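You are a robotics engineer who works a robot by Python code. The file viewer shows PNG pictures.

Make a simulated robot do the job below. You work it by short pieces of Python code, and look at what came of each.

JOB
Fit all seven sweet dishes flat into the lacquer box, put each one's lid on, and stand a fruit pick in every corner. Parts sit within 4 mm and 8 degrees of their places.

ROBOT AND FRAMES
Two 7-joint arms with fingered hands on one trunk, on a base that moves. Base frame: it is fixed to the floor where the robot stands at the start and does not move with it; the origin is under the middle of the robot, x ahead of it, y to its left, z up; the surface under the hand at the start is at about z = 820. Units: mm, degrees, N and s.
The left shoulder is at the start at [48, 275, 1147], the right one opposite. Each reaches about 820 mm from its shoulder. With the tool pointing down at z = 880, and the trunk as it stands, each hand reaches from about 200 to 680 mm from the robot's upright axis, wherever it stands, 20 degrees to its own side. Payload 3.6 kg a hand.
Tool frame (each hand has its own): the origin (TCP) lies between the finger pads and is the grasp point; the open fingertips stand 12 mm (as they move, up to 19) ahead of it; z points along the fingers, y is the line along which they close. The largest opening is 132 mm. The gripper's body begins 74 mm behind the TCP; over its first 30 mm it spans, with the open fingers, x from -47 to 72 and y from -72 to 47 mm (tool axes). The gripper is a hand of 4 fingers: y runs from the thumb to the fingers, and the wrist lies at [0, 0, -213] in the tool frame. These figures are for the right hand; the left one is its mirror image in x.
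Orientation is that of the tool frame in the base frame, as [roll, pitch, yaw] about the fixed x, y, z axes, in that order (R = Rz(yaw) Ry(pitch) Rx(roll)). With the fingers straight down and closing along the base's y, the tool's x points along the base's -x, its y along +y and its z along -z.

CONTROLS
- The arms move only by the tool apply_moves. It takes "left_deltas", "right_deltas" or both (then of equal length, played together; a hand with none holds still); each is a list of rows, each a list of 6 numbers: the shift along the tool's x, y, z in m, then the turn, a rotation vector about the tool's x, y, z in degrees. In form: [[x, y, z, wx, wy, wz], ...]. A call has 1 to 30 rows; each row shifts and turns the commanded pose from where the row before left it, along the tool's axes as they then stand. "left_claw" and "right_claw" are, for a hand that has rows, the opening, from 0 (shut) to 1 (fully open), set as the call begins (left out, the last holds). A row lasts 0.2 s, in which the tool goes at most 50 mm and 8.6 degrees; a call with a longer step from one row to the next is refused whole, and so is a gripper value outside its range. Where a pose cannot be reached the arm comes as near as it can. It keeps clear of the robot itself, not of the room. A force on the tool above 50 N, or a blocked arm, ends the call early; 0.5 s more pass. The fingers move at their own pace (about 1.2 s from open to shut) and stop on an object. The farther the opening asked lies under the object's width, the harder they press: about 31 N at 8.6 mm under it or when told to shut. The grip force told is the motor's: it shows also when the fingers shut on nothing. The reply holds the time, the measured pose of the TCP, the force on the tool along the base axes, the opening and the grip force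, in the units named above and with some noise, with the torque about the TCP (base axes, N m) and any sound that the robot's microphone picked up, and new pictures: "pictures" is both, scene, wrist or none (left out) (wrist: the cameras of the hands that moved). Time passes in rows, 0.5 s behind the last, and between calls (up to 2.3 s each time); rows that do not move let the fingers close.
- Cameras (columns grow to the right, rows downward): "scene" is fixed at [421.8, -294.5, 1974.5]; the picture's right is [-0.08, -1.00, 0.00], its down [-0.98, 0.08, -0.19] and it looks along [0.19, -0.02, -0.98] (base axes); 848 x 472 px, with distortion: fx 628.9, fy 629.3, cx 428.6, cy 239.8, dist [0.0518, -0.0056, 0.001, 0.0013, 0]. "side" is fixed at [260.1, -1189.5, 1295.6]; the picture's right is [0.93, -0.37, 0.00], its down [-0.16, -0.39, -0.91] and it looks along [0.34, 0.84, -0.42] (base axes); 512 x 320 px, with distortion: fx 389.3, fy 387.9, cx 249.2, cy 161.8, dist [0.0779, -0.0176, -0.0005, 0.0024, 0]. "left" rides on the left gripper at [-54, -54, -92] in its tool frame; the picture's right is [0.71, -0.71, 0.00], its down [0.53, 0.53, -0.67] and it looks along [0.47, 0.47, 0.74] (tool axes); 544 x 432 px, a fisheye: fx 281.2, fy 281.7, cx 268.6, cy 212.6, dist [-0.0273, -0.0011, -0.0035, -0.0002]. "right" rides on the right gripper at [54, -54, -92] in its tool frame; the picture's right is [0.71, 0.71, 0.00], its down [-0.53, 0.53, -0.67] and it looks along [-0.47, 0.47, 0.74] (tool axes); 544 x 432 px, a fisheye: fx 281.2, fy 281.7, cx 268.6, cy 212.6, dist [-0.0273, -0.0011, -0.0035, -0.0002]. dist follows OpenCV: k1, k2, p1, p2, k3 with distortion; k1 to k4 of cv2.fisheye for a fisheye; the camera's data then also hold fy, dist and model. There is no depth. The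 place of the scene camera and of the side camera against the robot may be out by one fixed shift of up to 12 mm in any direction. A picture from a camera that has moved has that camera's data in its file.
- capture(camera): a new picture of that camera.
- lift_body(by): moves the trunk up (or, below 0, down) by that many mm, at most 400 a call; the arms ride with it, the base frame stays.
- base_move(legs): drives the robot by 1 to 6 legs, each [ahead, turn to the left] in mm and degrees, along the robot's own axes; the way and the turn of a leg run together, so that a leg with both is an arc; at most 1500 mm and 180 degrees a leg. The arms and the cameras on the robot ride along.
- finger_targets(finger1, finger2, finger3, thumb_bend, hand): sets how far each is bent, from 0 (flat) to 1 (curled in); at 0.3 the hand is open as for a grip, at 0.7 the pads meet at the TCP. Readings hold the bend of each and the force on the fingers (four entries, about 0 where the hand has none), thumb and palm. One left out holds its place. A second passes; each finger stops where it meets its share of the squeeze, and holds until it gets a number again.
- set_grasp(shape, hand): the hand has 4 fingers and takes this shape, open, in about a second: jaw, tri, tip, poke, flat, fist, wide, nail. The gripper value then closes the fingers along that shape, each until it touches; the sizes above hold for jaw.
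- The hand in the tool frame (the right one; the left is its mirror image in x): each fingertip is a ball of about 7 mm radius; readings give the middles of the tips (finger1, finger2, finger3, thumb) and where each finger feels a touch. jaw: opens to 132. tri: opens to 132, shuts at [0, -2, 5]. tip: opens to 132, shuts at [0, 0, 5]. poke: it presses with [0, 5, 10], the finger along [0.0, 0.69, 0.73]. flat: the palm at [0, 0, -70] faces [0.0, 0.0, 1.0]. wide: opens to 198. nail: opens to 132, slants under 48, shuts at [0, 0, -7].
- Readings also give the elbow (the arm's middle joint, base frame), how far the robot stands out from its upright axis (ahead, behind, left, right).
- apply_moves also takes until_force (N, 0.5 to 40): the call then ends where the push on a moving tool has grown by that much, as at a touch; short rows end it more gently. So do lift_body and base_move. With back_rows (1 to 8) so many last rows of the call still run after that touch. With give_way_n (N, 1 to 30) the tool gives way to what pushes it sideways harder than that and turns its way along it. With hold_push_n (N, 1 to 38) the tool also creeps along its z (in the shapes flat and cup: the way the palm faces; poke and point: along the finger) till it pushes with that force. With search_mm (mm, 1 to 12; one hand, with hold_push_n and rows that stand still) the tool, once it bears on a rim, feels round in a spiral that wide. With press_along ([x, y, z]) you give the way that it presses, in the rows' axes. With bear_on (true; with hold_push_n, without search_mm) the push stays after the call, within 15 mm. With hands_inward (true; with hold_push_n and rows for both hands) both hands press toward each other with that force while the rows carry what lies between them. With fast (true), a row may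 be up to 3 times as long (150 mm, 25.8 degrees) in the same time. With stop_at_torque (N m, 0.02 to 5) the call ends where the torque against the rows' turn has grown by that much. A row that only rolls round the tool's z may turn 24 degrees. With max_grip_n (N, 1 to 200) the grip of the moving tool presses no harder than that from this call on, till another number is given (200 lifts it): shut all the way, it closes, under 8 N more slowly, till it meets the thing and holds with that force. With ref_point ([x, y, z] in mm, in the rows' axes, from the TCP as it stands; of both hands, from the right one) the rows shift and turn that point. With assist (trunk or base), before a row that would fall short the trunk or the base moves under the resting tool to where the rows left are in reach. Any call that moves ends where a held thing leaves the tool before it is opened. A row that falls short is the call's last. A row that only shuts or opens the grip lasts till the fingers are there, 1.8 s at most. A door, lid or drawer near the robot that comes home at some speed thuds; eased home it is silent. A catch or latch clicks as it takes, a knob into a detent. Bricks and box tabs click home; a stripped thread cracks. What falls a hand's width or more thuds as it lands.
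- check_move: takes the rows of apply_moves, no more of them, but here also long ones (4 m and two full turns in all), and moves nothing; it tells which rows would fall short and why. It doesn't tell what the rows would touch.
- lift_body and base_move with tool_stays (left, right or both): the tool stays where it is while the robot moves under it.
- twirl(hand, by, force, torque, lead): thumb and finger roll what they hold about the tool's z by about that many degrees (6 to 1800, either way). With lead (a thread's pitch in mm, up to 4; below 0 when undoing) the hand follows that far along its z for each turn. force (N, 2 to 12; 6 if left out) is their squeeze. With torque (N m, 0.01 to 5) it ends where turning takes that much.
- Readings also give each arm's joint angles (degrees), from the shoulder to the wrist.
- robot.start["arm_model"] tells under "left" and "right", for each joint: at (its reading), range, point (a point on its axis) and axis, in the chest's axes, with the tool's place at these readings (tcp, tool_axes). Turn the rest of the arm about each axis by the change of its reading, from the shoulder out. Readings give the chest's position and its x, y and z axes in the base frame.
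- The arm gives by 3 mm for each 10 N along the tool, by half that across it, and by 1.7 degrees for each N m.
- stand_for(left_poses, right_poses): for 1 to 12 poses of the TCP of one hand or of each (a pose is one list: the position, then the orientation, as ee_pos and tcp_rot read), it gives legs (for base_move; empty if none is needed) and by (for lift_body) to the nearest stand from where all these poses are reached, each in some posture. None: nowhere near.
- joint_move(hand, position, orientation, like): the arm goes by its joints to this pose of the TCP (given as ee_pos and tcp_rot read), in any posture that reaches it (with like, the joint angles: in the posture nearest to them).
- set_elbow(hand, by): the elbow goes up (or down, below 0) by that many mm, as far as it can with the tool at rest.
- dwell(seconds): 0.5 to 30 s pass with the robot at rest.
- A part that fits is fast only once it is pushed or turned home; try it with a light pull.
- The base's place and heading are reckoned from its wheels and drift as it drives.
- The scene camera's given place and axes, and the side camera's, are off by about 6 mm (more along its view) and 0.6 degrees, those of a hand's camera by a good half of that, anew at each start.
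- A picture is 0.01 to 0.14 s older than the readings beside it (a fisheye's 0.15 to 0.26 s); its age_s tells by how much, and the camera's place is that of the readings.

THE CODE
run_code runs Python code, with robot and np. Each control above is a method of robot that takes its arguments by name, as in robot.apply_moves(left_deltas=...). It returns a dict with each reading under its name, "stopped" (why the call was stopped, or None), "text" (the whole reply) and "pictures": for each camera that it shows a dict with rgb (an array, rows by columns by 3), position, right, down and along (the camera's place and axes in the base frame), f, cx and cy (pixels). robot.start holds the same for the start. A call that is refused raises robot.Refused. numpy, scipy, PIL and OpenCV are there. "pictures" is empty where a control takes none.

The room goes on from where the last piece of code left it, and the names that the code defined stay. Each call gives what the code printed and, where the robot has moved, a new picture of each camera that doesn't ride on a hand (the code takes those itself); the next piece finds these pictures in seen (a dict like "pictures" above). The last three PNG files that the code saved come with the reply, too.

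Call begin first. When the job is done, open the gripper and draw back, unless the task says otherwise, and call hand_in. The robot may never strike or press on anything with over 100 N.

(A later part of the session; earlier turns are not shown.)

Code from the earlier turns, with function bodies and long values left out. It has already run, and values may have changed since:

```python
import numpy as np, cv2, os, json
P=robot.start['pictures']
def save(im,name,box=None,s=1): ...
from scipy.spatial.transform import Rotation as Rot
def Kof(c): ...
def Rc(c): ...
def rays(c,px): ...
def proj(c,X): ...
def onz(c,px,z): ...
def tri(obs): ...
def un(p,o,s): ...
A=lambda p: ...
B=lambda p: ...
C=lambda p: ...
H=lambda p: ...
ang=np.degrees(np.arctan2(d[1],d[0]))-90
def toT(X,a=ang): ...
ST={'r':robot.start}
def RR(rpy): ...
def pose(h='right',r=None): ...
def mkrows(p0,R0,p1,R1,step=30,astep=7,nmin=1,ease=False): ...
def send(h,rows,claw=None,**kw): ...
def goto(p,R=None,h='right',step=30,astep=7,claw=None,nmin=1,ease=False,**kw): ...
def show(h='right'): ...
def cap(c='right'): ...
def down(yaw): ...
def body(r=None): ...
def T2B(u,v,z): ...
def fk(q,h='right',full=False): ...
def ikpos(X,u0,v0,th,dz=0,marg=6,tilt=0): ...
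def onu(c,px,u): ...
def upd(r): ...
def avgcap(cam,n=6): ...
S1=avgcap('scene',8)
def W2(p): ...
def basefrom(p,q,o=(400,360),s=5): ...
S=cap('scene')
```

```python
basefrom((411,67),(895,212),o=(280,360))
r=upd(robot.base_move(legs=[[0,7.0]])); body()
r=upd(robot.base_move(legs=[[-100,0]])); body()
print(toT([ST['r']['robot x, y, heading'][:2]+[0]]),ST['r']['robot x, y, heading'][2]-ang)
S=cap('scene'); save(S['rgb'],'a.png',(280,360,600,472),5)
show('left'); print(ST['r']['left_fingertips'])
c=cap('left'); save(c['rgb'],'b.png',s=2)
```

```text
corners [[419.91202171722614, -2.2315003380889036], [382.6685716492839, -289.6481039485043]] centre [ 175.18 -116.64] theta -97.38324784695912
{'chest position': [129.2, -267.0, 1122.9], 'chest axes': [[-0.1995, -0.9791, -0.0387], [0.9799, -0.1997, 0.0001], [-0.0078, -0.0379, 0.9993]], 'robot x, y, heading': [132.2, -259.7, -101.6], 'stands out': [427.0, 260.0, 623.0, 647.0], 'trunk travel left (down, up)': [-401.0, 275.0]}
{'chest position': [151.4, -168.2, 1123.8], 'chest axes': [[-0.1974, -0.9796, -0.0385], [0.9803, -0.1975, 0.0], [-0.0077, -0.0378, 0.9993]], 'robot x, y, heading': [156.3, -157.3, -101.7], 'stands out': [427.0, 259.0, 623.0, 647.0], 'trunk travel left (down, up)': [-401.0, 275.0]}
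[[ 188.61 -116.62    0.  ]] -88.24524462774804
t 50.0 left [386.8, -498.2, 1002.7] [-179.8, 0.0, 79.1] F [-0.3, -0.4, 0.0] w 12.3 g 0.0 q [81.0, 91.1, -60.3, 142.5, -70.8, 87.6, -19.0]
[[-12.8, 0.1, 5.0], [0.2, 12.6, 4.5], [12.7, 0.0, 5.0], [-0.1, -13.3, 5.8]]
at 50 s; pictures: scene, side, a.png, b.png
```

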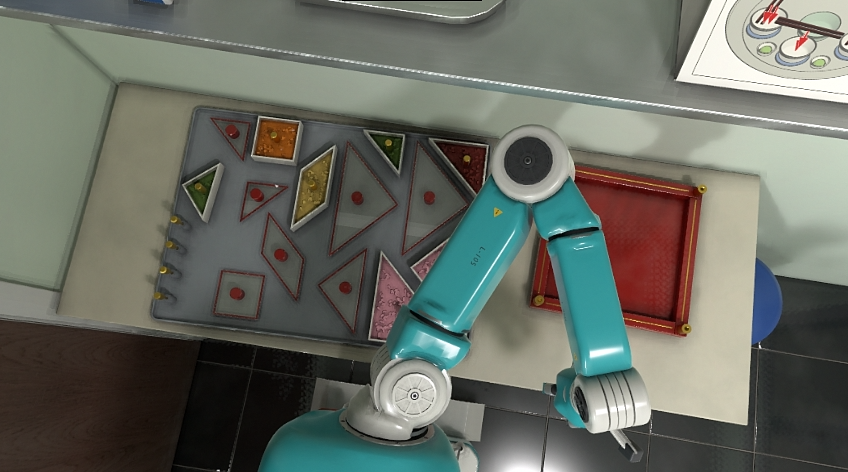

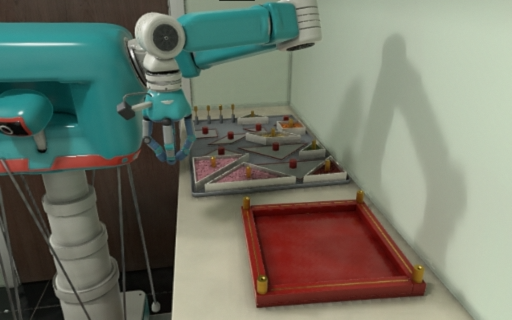

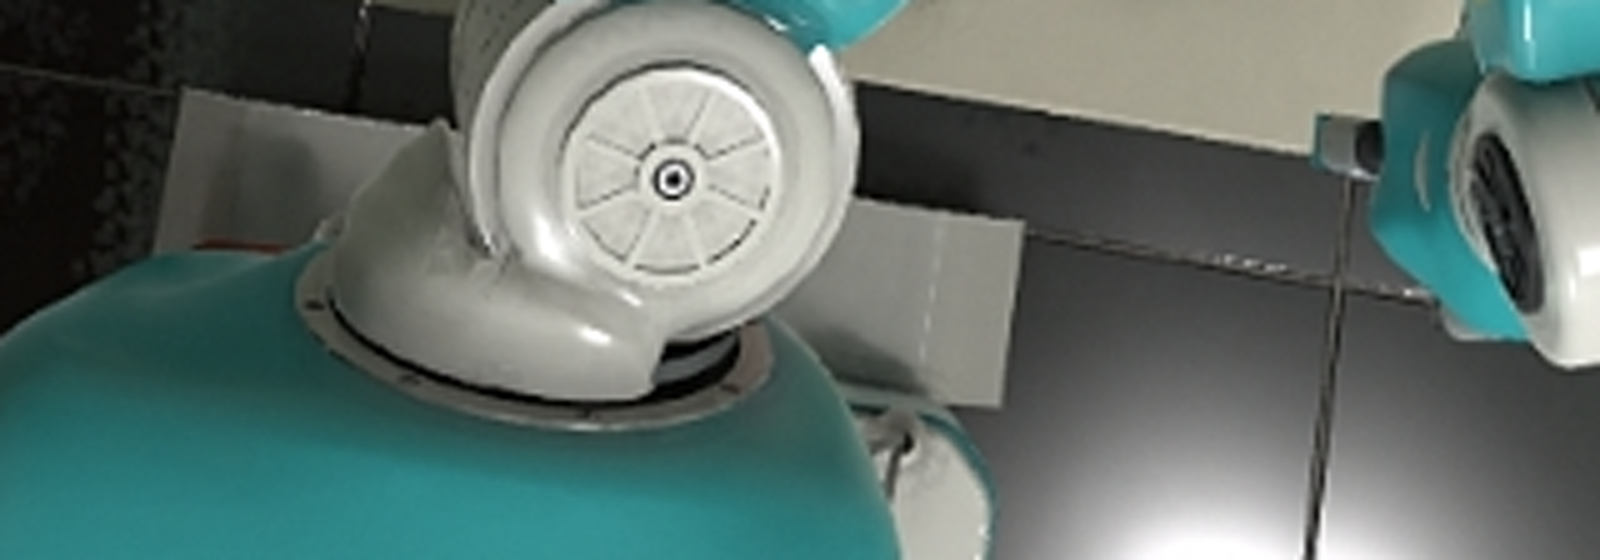

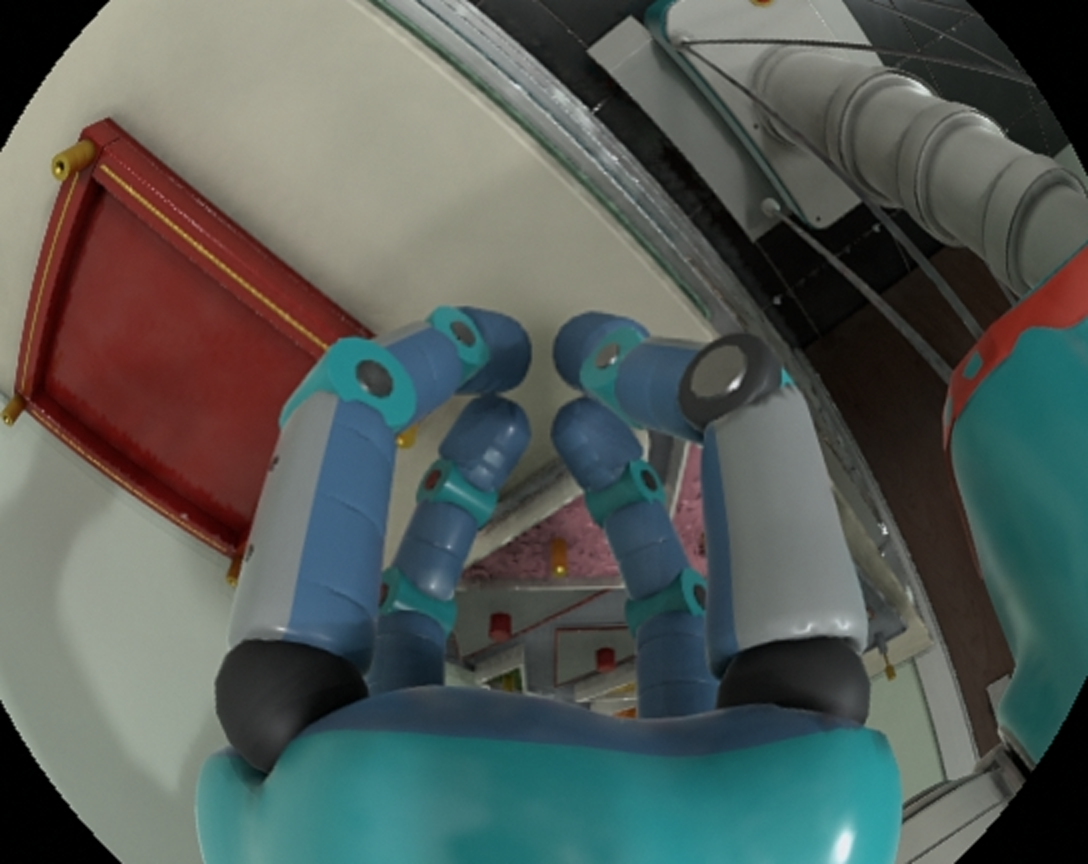

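```python
basefrom((181,87),(1025,222),o=(280,360))
print(ST['r']['text'].split('\n')[-8:])
L=[]
for i in range(6):
    r=upd(robot.dwell(seconds=0.5)); c=cap('left'); L.append((r['left_ee_pos']+r['left_tcp_rot']+r['robot x, y, heading']+r['left_contact_force'],c))
    print(np.array(L[-1][0]),c['position'],c['age_s'],c['rgb'].mean())
print(np.std([l[1]['rgb'].astype(float) for l in L],0).mean())
p,R=pose('left'); c=L[-1][1]
print(R.inv().apply(c['position']-p), np.round(R.as_matrix().T@Rc(c),4).tolist())
c=P['left']; p,R=pose('left',robot.start); print(R.inv().apply(c['position']-p), np.round(R.as_matrix().T@Rc(c),4).tolist())
```

```text
corners [[389.0807856488505, 126.63039375249691], [388.7103382247503, -363.6960962984235]] centre [ 160.9  -118.36] theta -90.04328762635652
['right_fingertips: [[72.8, -0.3, 4.5], [0.1, 72.1, 4.4], [-72.1, 0.1, 6.1], [-0.1, -72.5, 5.1]]', 'right_joint angles: [61.2, 99.6, -32.8, 120.9, -65.7, 103.2, 23.7]', 'right_elbow: [-430.9, -154.8, 1214.0]', 'trunk travel left (down, up): [-401.0, 275.0]', 'robot x, y, heading: [156.3, -157.3, -101.7]', 'stands out: [427.0, 259.0, 623.0, 647.0]', 'chest position: [151.4, -168.2, 1123.8]', 'chest axes: [[-0.1974, -0.9796, -0.0385], [0.9803, -0.1975, 0.0], [-0.0077, -0.0378, 0.9993]]']
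[ 386.9 -498.2 1002.3 -179.8    0.    79.1  156.3 -157.3 -101.7   -0.9   -0.6   -0.1] [ 323.6 -539.6 1095.4] 0.181 74.23606146741103
[ 386.9 -498.3 1002.2 -179.8    0.    79.1  156.3 -157.3 -101.7    0.5   -0.1    0.6] [ 323.5 -539.7 1095.3] 0.193 81.0110620347676
[ 386.8 -498.3 1002.2 -179.8    0.    79.1  156.3 -157.3 -101.7    1.1   -0.2   -0.6] [ 323.5 -539.6 1095.4] 0.172 77.05871289488017
[ 386.9 -498.3 1002.2 -179.8    0.    79.1  156.3 -157.3 -101.7   -0.7   -0.4    0.9] [ 323.5 -539.6 1095.4] 0.185 76.49351227759622
[ 386.9 -498.3 1002.2 -179.8    0.    79.1  156.3 -157.3 -101.7    0.2    0.1   -0.5] [ 323.5 -539.6 1095.4] 0.164 76.62369366149237
[ 386.9 -498.3 1002.2 -179.8    0.    79.1  156.3 -157.3 -101.7   -1.1   -0.6    0.1] [ 323.5 -539.7 1095.4] 0.176 75.61374364560639
2.319068747379925
[-52.64 -54.75 -93.01] [[0.7086, 0.5252, 0.4712], [-0.7056, 0.5255, 0.4754], [0.002, -0.6693, 0.743]]
[-55.79 -53.46 -91.71] [[0.7059, 0.5268, 0.4734], [-0.7083, 0.5238, 0.4733], [0.0014, -0.6694, 0.7429]]
at 53 s; pictures: scene, side
```

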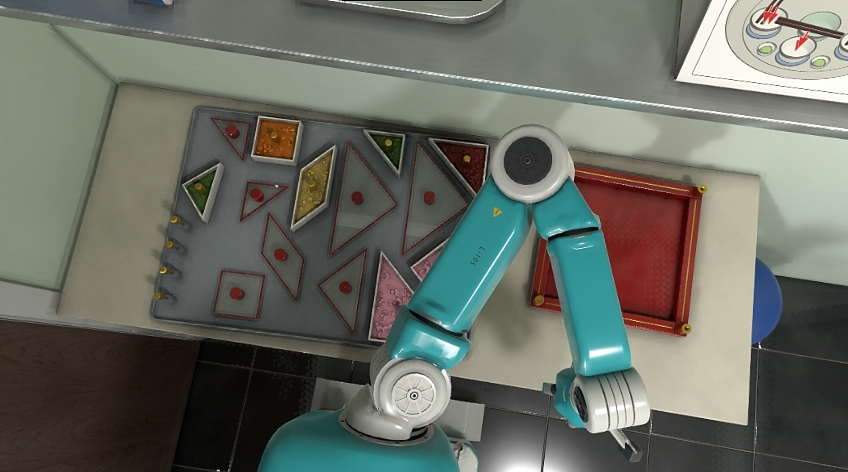

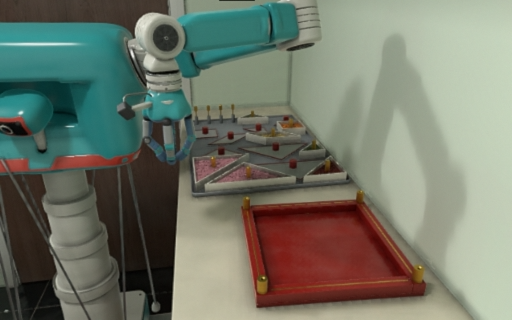

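```python
def Rz(a): return Rot.from_euler('z',a,degrees=True)
x,y,hd=ST['r']['robot x, y, heading']
REG={'a':-90.04-hd}; REG['t']=np.array([160.9,-118.4,0])-Rz(REG['a']).apply([x,y,0]); REG['id']=0
def o2w(p): return Rz(REG['a']).apply(p)+REG['t']
def w2o(p): return Rz(-REG['a']).apply(np.array(p,float)-REG['t'])
def Rw(phi,tilt=0,tdir=0):
    # camera look azimuth phi; fingers lean by tilt toward azimuth tdir
    return Rot.from_rotvec(-tilt*np.array([-np.sin(np.radians(tdir)),np.cos(np.radians(tdir)),0]),degrees=True)*down(phi+45)
CMD={}
def sync(): CMD['p'],CMD['R']=pose('left')
sync()
def wcmd(): return o2w(CMD['p']),Rz(REG['a'])*CMD['R']
def wpose():
    p,R=pose('left'); return o2w(p),Rz(REG['a'])*R
def phiof(R): 
    d=R.apply([1,1,0]); return np.degrees(np.arctan2(d[1],d[0]))
def wgo(p=None,R=None,step=30,astep=7,claw=None,nmin=1,ease=False,hold=0,**kw):
    p0,R0=CMD['p'],CMD['R']
    p1=p0 if p is None else w2o(p); R1=R0 if R is None else Rz(-REG['a'])*R
    rows=mkrows(p0,R0,p1,R1,step,astep,nmin,ease)+[[0.]*6]*hold
    r=send('left',rows,claw,**kw)
    if r['stopped'] or any('reach' in l for l in ST['extra']): sync(); ST['ok']=False
    else: CMD['p'],CMD['R']=p1,R1; ST['ok']=True
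    return r
def wshow():
    p,R=wpose(); pc,Rcm=wcmd(); r=ST['r']
    print('t',r['time'],'W',p,'phi %.1f'%phiof(R),'err',p-pc,(R*Rcm.inv()).as_rotvec(degrees=True),'F',r['left_contact_force'],'w',r['left_grip_width'],'g',r['left_grip_force'],'q',r['left_joint angles'],'elb',o2w(r['left_elbow']).round())
VIEWS=[]
def view(tag=''):
    c=cap('left'); r=ST['r']
    v={'tag':tag,'c':c,'rgb':c['rgb'],'ee':pose('left'),'cmd':(CMD['p'].copy(),CMD['R']),'r':{k:r[k] for k in r if k not in('text','pictures')},'reg':dict(REG),'i':len(VIEWS)}
    VIEWS.append(v); return v
def dirv(phi): return np.array([np.cos(np.radians(phi)),np.sin(np.radians(phi)),0])
wgo([600,-480,1010],Rw(45),claw=1.0,hold=2); wshow()
BC=np.array([738,-495,0.])
for phi,off,z in [(45,40,1010),(0,40,1010),(-45,40,1010),(-90,30,1010)]:
    wgo(BC-off*dirv(phi)+[0,0,z],Rw(phi),hold=2); wshow(); v=view('box')
    p,R=v['ee']; print('   cam in tool',R.inv().apply(v['c']['position']-p), CMD['R'].inv().apply(v['c']['position']-CMD['p']))
print([l for l in ST['r']['text'].split('\n') if 'allow' in l])
save(np.vstack([np.hstack([VIEWS[0]['rgb'],VIEWS[1]['rgb']]),np.hstack([VIEWS[2]['rgb'],VIEWS[3]['rgb']])]),'a.png',s=1.5)
```

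```text
t 54.8 W [ 598.86 -479.23 1010.2 ] phi 44.7 err [-1.14  0.77  0.2 ] [-0.2  -0.2  -0.34] F [0.9, 0.6, 0.2] w 132.0 g 0.1 q [71.6, 102.6, -61.3, 117.8, -73.4, 88.5, -57.0] elb [ 732. -219. 1223.]
t 56.1 W [ 707.52 -521.34 1010.  ] phi 44.7 err [-2.2   1.94  0.  ] [-0.1  -0.1  -0.34] F [0.2, 0.1, -0.1] w 132.0 g 0.0 q [68.1, 100.1, -62.1, 93.4, -75.9, 90.8, -79.5] elb [ 733. -235. 1211.]
   cam in tool [-54.78 -53.35 -92.5 ] [-52.36 -56.04 -92.5 ]
t 58.0 W [ 697.76 -493.85 1011.9 ] phi -0.2 err [-0.24  1.15  1.9 ] [ 0.07 -0.21 -0.24] F [-0.3, 0.2, -0.6] w 132.0 g 0.1 q [64.6, 105.2, -59.7, 101.1, -73.9, 89.0, -121.8] elb [ 735. -204. 1221.]
   cam in tool [-55.1  -54.35 -91.99] [-54.55 -55.73 -93.6 ]
t 59.9 W [ 709.22 -465.75 1010.8 ] phi -45.5 err [-0.5   0.96  0.8 ] [-0.1  -0.3  -0.54] F [0.0, -0.6, 1.0] w 132.0 g 0.1 q [60.9, 111.5, -59.3, 104.7, -71.4, 85.6, -169.9] elb [ 734. -177. 1237.]
   cam in tool [-53.13 -54.75 -93.68] [-53.59 -56.38 -94.1 ]
NOTE: left hand out of reach, approached as far as the arm can: row 2 (row 2: joint 7 at its end (1 is at the shoulder); short by 4.0 mm and 6.0 degrees)
t 62.5 W [ 713.75 -465.94 1010.7 ] phi -51.8 err [0. 0. 0.] [0. 0. 0.] F [-0.1, -0.8, -1.0] w 132.0 g 0.1 q [11.5, 85.9, 12.5, 101.0, -89.6, 111.7, -172.7] elb [ 752. -199. 1119.]
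   cam in tool [-53.23 -55.21 -92.51] [-53.23 -55.21 -92.51]
["left joints allow a turn about the tool's z of: [0.0, -340.0]"]
at 63 s; pictures: scene, side, a.png
```

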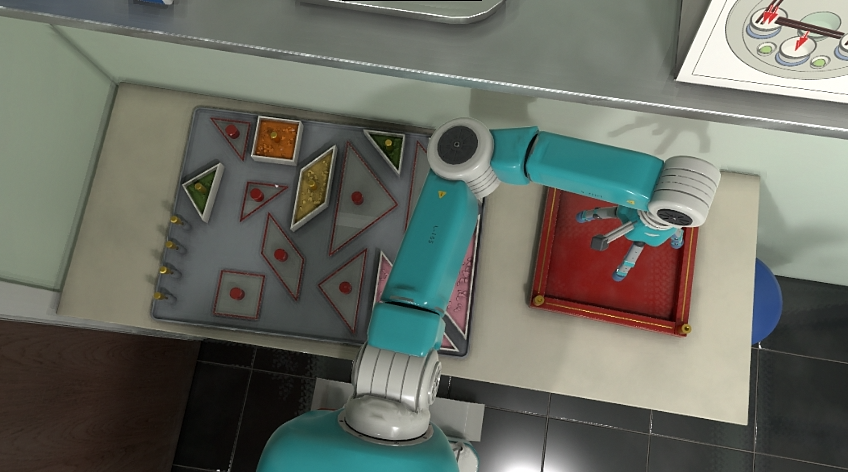

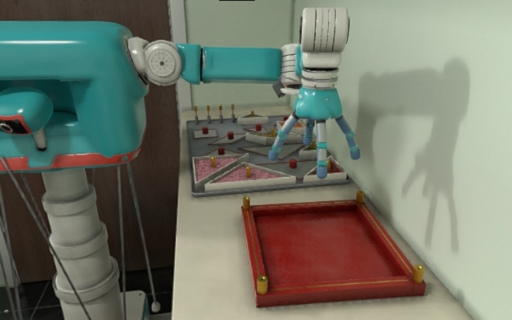

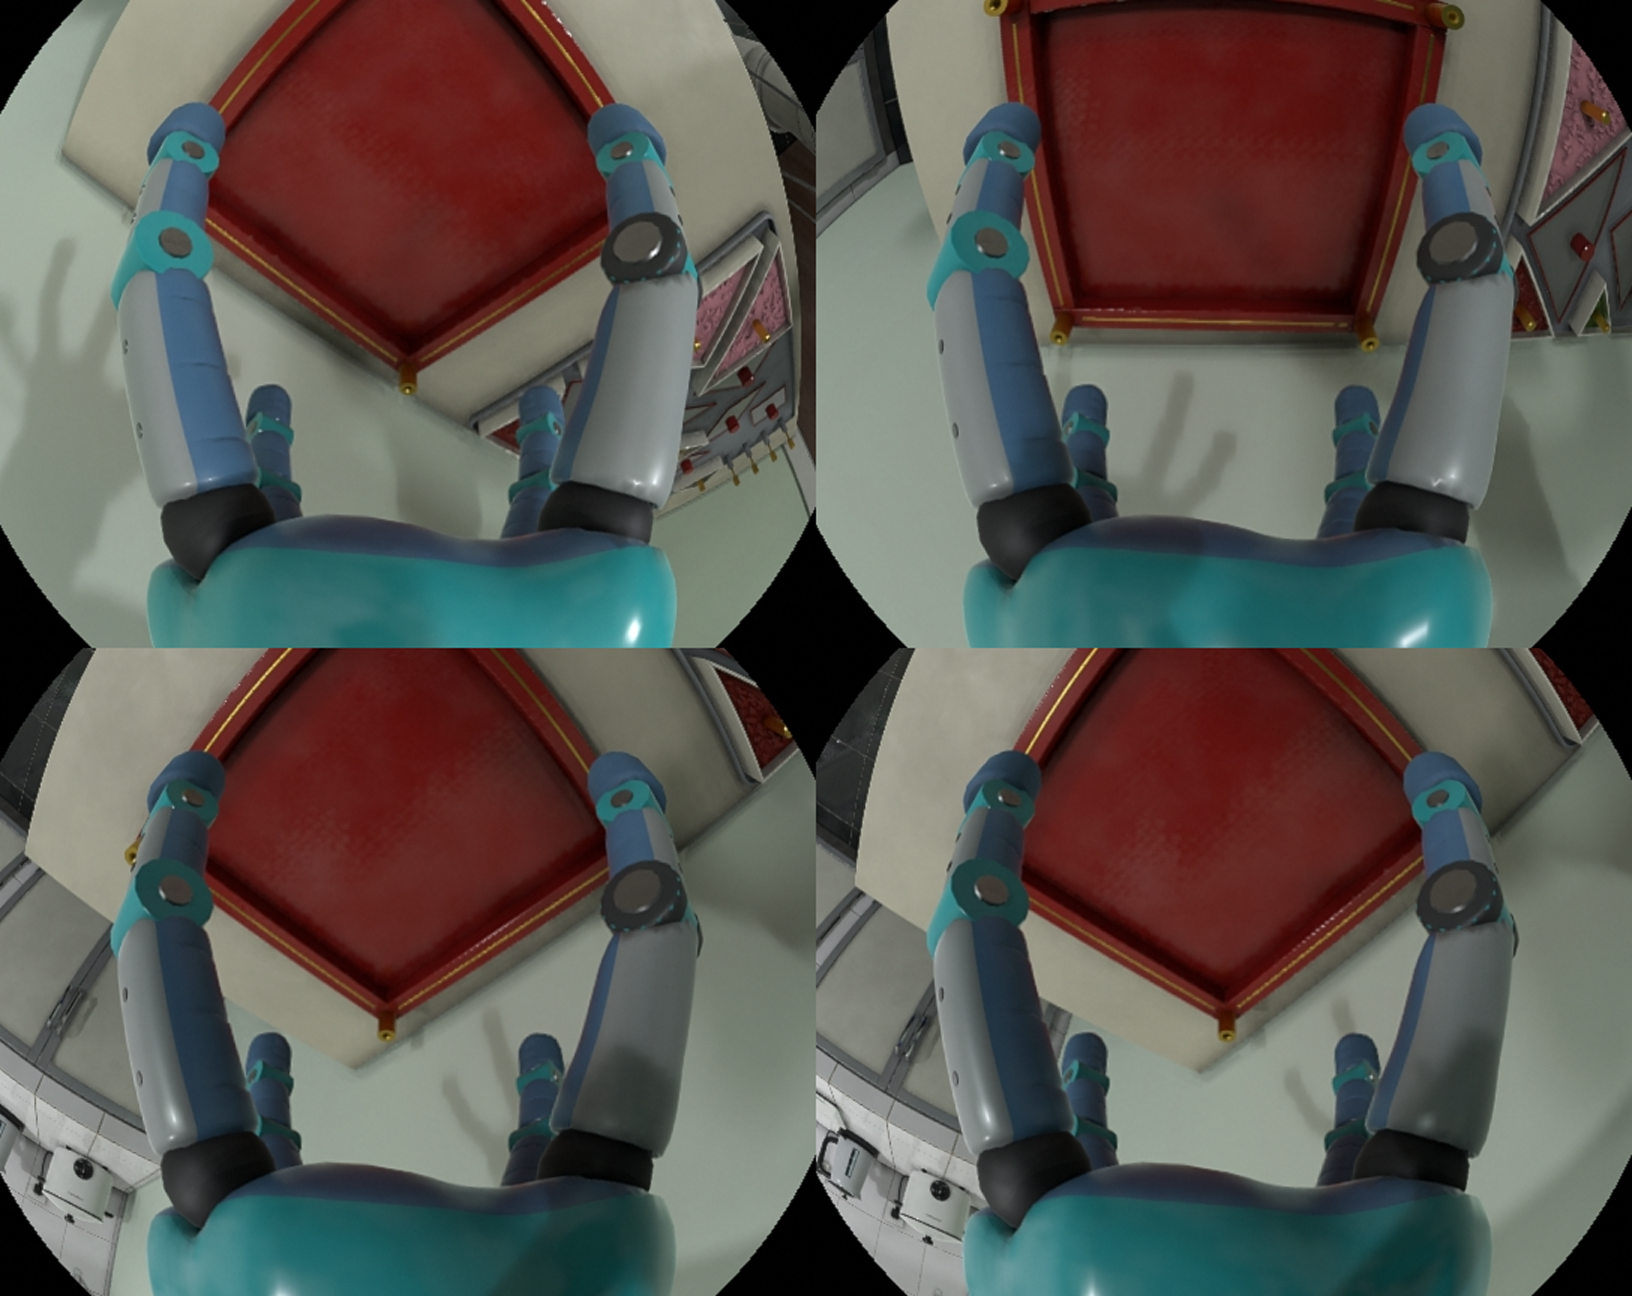

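```python
for phi,p in [(0,(660,-495,1020)),(0,(700,-495,950)),(45,(660,-560,1000)),(90,(738,-570,1010)),(135,(780,-550,1000)),(180,(790,-495,1030)),(225,(780,-440,1000)),(270,(738,-420,1010))]:
    wgo(p,Rw(phi),hold=2); wshow(); v=view('box')
    p,R=v['ee']; print('   cam in tool',R.inv().apply(v['c']['position']-p), CMD['R'].inv().apply(v['c']['position']-CMD['p']))
def sheet(vs,name,cols=2,s=1.5):
    ims=[v['rgb'] if isinstance(v,dict) else v for v in vs]
    while len(ims)%cols: ims.append(np.zeros_like(ims[0]))
    save(np.vstack([np.hstack(ims[i:i+cols]) for i in range(0,len(ims),cols)]),name,s=s)
sheet(VIEWS[4:8],'a.png'); sheet(VIEWS[8:12],'b.png')
```

```text
t 64.7 W [ 658.5  -495.11 1019.  ] phi -0.1 err [-1.5  -0.11 -1.  ] [ 0.07 -0.64 -0.14] F [0.6, 0.5, -0.2] w 132.0 g 0.0 q [33.6, 94.0, -15.8, 104.8, -81.0, 102.4, -111.4] elb [ 746. -224. 1167.]
   cam in tool [-53.06 -54.56 -92.55] [-54.86 -56.32 -90.7 ]
t 66.0 W [ 699.33 -495.05  948.8 ] phi -0.2 err [-0.67 -0.05 -1.2 ] [ 0.07 -0.64 -0.24] F [-0.3, -0.9, 0.9] w 132.0 g 0.0 q [22.0, 94.2, -16.8, 101.1, -85.2, 91.3, -119.3] elb [ 752. -210. 1156.]
   cam in tool [-52.17 -54.3  -94.14] [-53.27 -55.61 -92.1 ]
t 67.9 W [ 658.5  -559.43 1000.1 ] phi 45.3 err [-1.5   0.57  0.1 ] [ 0.1  -0.5   0.26] F [0.3, -0.5, 0.2] w 132.0 g 0.0 q [51.4, 83.7, -33.1, 92.0, -88.7, 103.3, -69.6] elb [ 727. -287. 1146.]
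   cam in tool [-53.9  -52.26 -91.95] [-53.73 -54.31 -91.5 ]
t 69.8 W [ 737.37 -570.01 1008.6 ] phi 90.0 err [-0.63 -0.01 -1.4 ] [ 0.14 -0.   -0.04] F [-0.2, 0.6, 0.3] w 132.0 g 0.1 q [53.9, 84.0, -34.4, 75.1, -91.6, 104.4, -41.3] elb [ 725. -287. 1156.]
   cam in tool [-54.57 -53.5  -92.49] [-54.25 -54.15 -90.9 ]
t 71.7 W [ 777.59 -550.68  999.4 ] phi 135.0 err [-2.41 -0.68 -0.6 ] [ 0.2  -0.3  -0.04] F [0.2, 0.7, -0.2] w 132.0 g 0.1 q [49.4, 87.6, -33.8, 71.9, -90.3, 101.5, -3.2] elb [ 734. -267. 1157.]
   cam in tool [-56.06 -53.53 -92.2 ] [-53.13 -54.57 -91.7 ]
t 73.6 W [ 789.07 -496.45 1028.9 ] phi -179.7 err [-0.93 -1.45 -1.1 ] [-0.14 -0.14  0.26] F [-0.2, 0.0, 0.3] w 132.0 g 0.1 q [40.2, 100.8, -30.8, 80.6, -79.3, 97.9, 41.6] elb [ 741. -213. 1200.]
   cam in tool [-55.58 -52.75 -94.52] [-54.14 -52.53 -93.6 ]
t 75.5 W [ 778.98 -440.12  998.3 ] phi -134.7 err [-1.02 -0.12 -1.7 ] [ 0.2  -0.5   0.26] F [-0.2, -0.9, 0.3] w 132.0 g 0.0 q [27.0, 118.6, -39.0, 95.2, -63.5, 77.0, 84.5] elb [ 721. -160. 1265.]
   cam in tool [-54.97 -55.8  -93.63] [-54.77 -53.71 -92.6 ]
t 77.4 W [ 736.35 -419.61 1010.2 ] phi -89.7 err [-1.65  0.39  0.2 ] [ 0.14 -0.42  0.26] F [-0.9, 0.2, 0.5] w 132.0 g 0.1 q [25.6, 127.6, -39.4, 106.3, -57.6, 71.3, 133.0] elb [ 701. -143. 1300.]
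   cam in tool [-53.74 -57.33 -92.19] [-55.76 -55.55 -92.6 ]
at 77 s; pictures: scene, side, a.png, b.png
```

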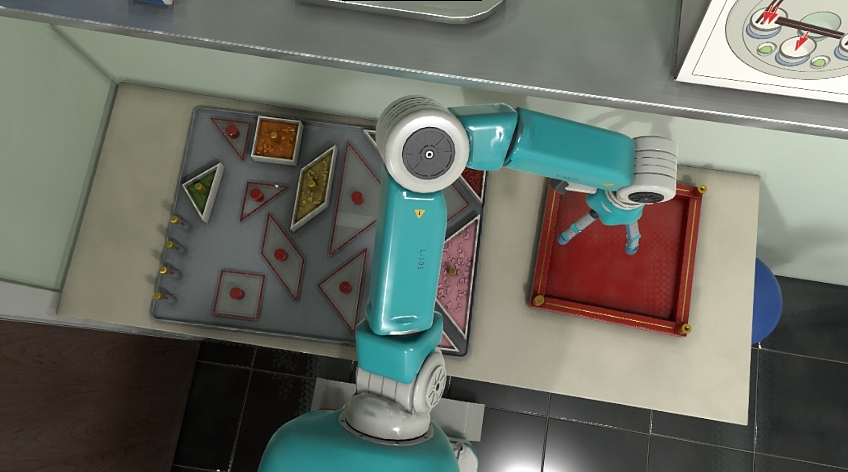

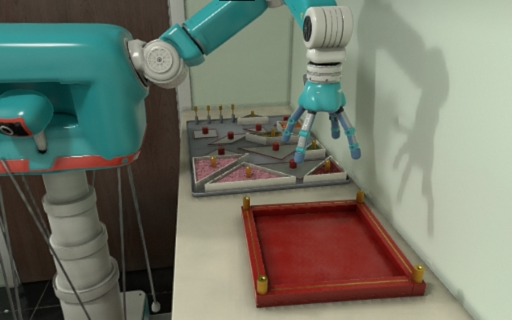

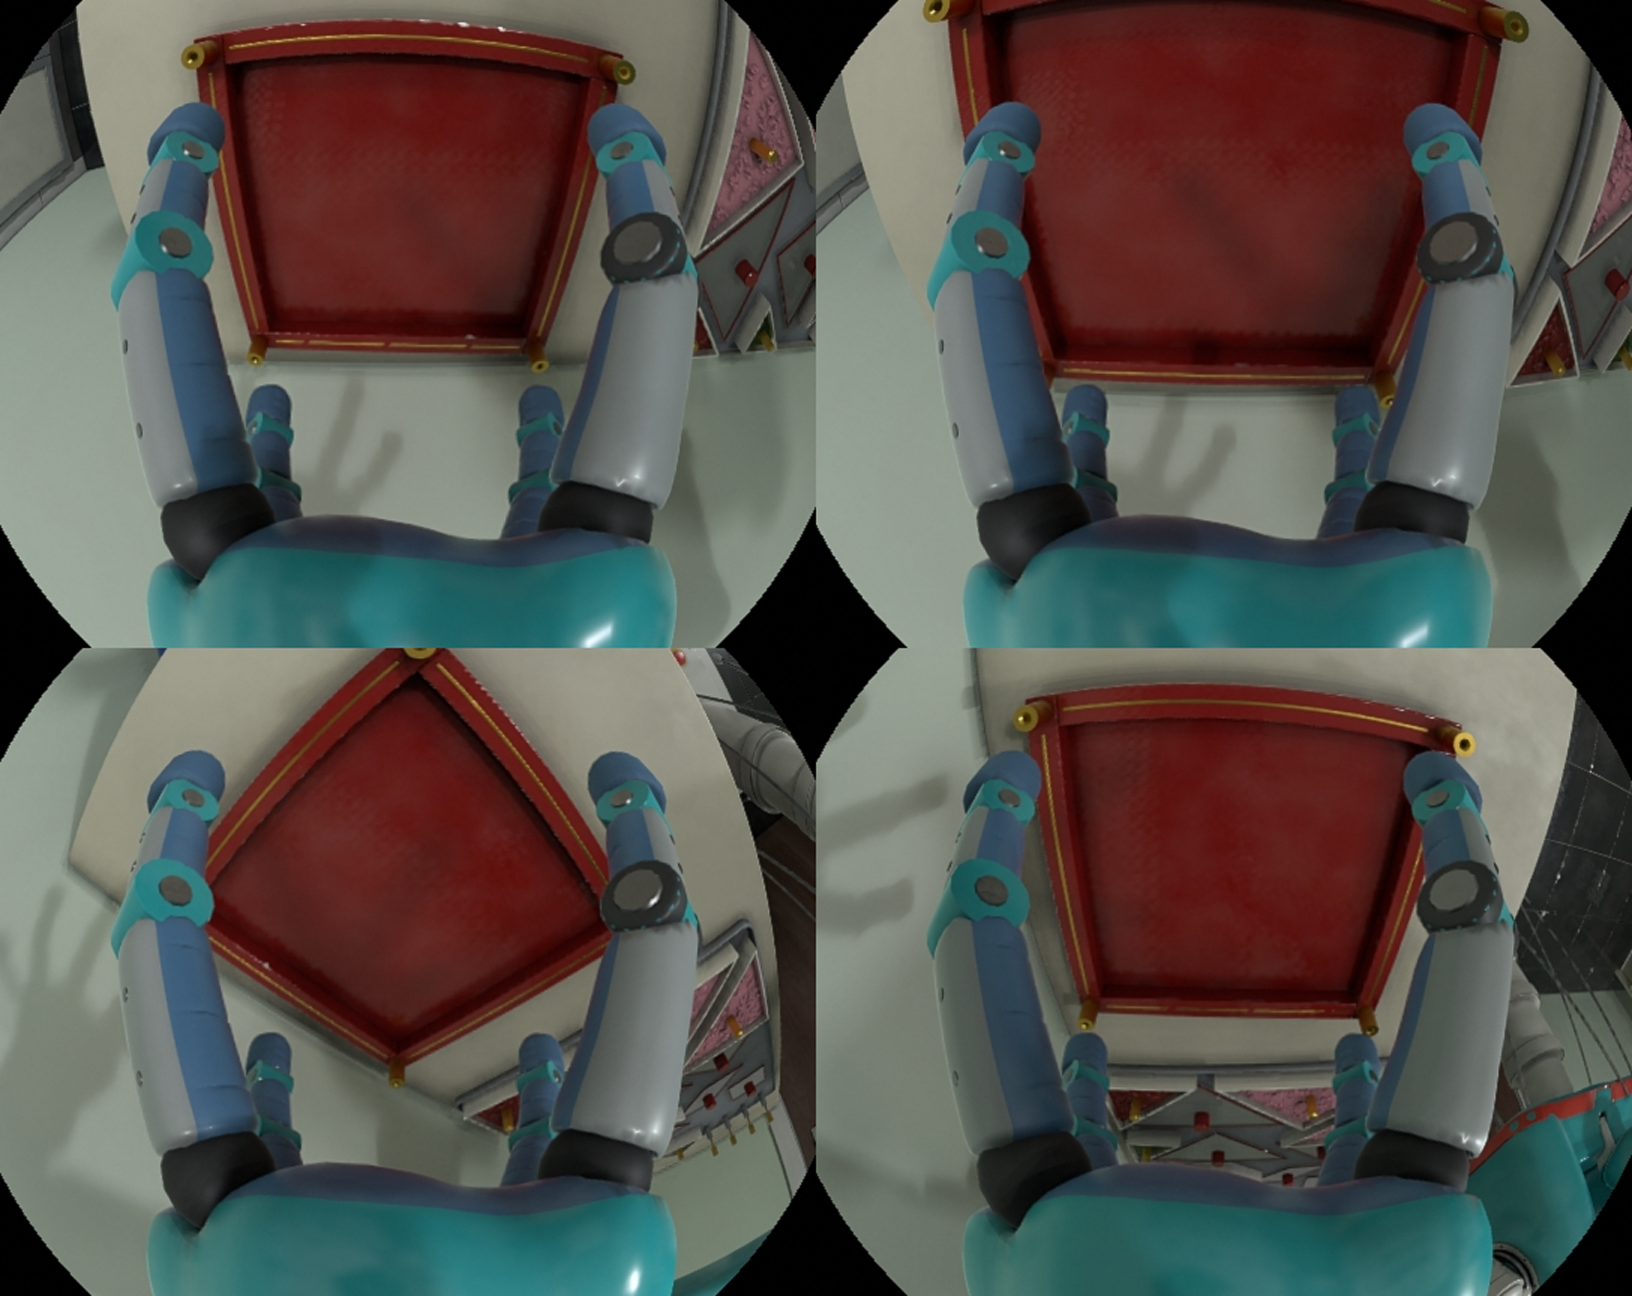

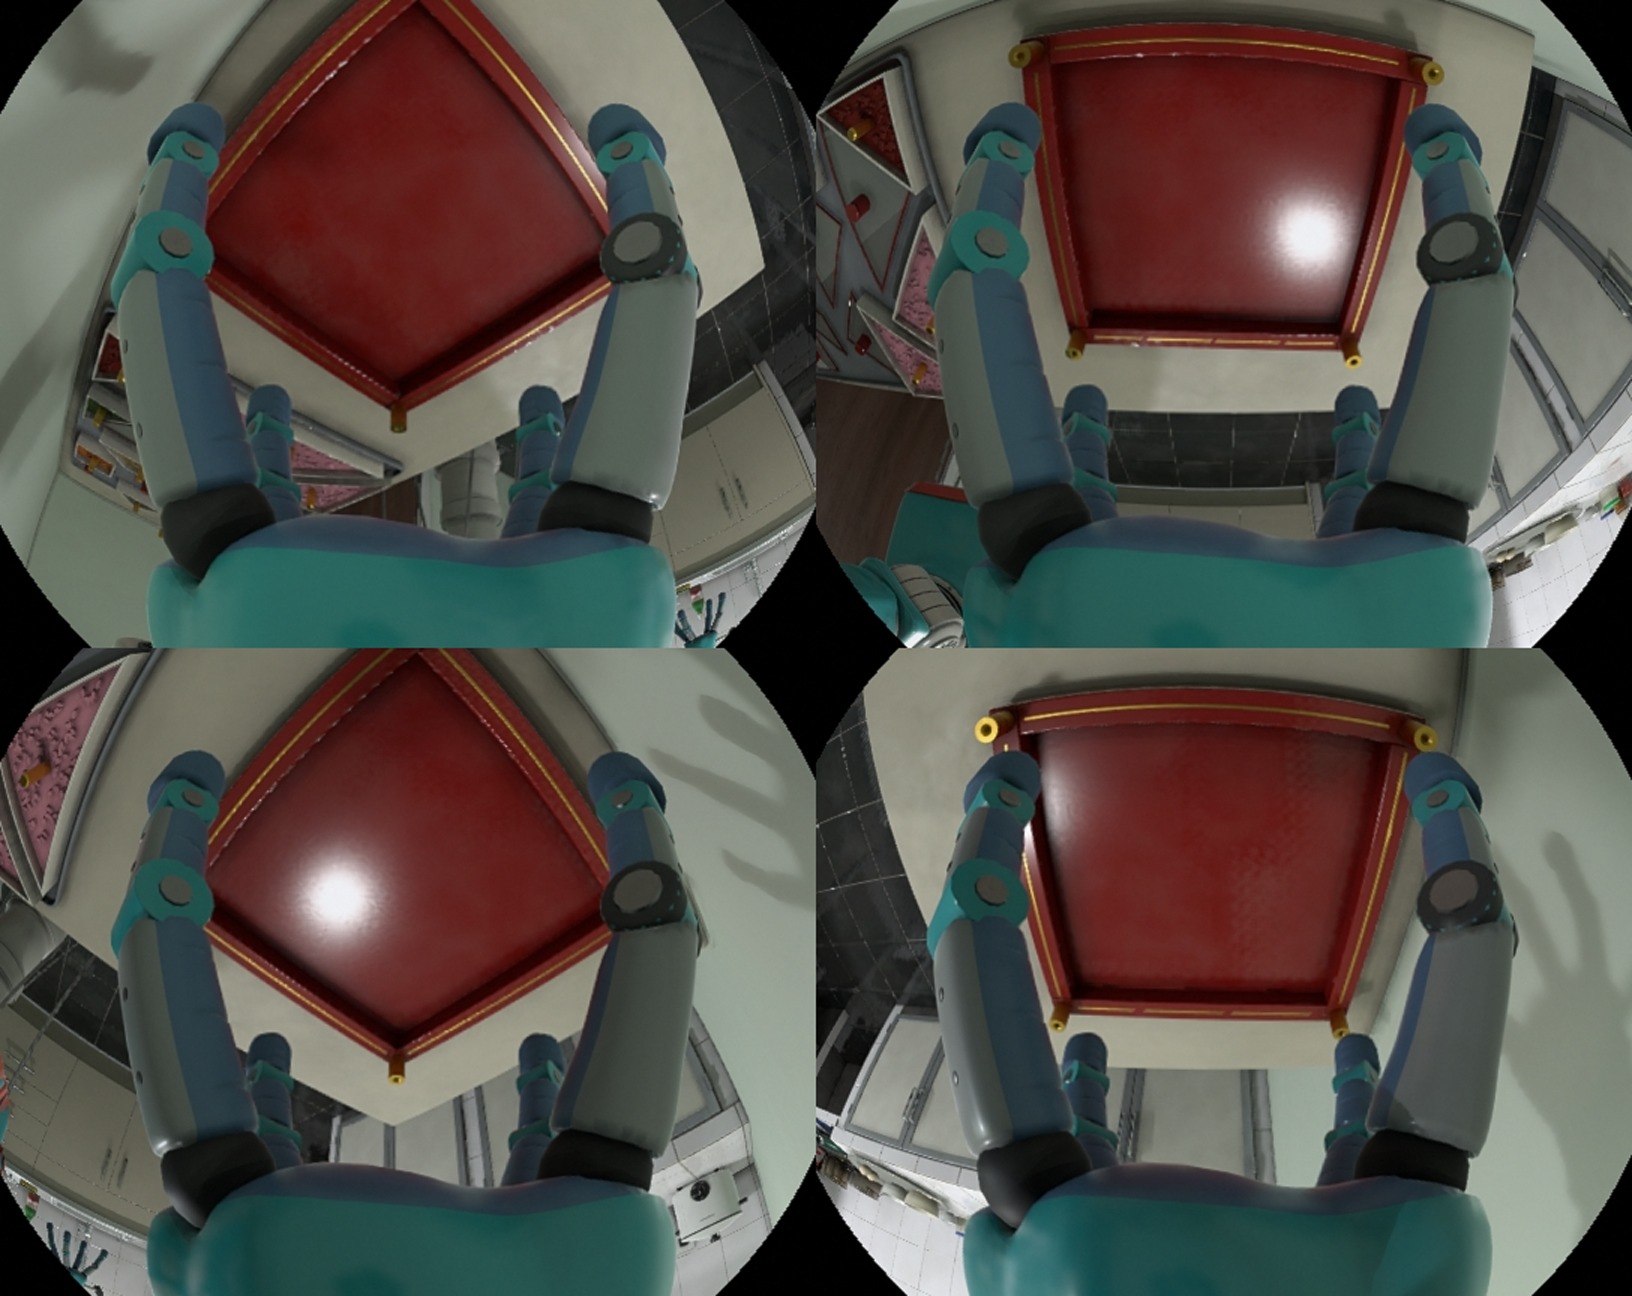

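```python
from scipy.ndimage import map_coordinates, gaussian_filter
CAM0={k:P['left'][k] for k in ('f','fy','cx','cy','dist','model')}
def mkcam(p,Rm,base=CAM0):
    c=dict(base); c['position']=np.array(p,float); c['right'],c['down'],c['along']=Rm[:,0],Rm[:,1],Rm[:,2]; return c
def Rc(c):
    R=np.array([c['right'],c['down'],c['along']],float).T
    if abs(R[:,0]@R[:,1])+abs(R[:,0]@R[:,0]-1)+abs(R[:,2]@R[:,1])<1e-9: return R
    u,s,vt=np.linalg.svd(R); return u@vt
def repcam(v,reg=None):
    reg=reg or v['reg']; Q=Rz(reg['a']); return mkcam(Q.apply(v['c']['position'])+reg['t'],Q.as_matrix()@Rc(v['c']))
def pert(c,d): return mkcam(c['position']+d[:3],cv2.Rodrigues(np.radians(np.array(d[3:6],float)))[0]@Rc(c),c)
man={4:{'NR':(193,56),'NL':(624,72),'FR':(256,357),'FL':(540,366)},
     7:{'FR':(209,71),'NR':(648,96),'FL':(270,376),'NL':(554,381)},
     9:{'FL':(204,56),'FR':(616,73),'NL':(258,353),'NR':(537,360)},
     11:{'NL':(173,81),'FL':(609,90),'NR':(242,377),'FR':(524,384)}}
for k in ('FL','FR','NL','NR'):
    print(k,*tri([(repcam(VIEWS[i]),un(man[i][k],(0,0),1.5)) for i in man]))
save(VIEWS[11]['rgb'],'a.png',(95,15,235,115),10)
save(VIEWS[4]['rgb'],'b.png',(290,180,410,280),10)
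```

```text
FL [ 855.17 -372.54  872.51] [0.21925192002005187, 0.8608853292064119, 1.6257787020191252, 2.705678257254032]
FR [ 846.57 -625.3   871.33] [1.3304019155456275, 0.41107518331242654, 1.1994784223990478, 1.8965026311696715]
NL [ 602.62 -364.    871.52] [1.2131134478176555, 0.7559794051597127, 1.8352647543422977, 3.9619429291260446]
NR [ 593.97 -616.97  871.96] [2.1519330141709268, 0.4453091216071818, 1.0432993467975917, 1.9457440955635286]
at 77 s; pictures: a.png, b.png
```

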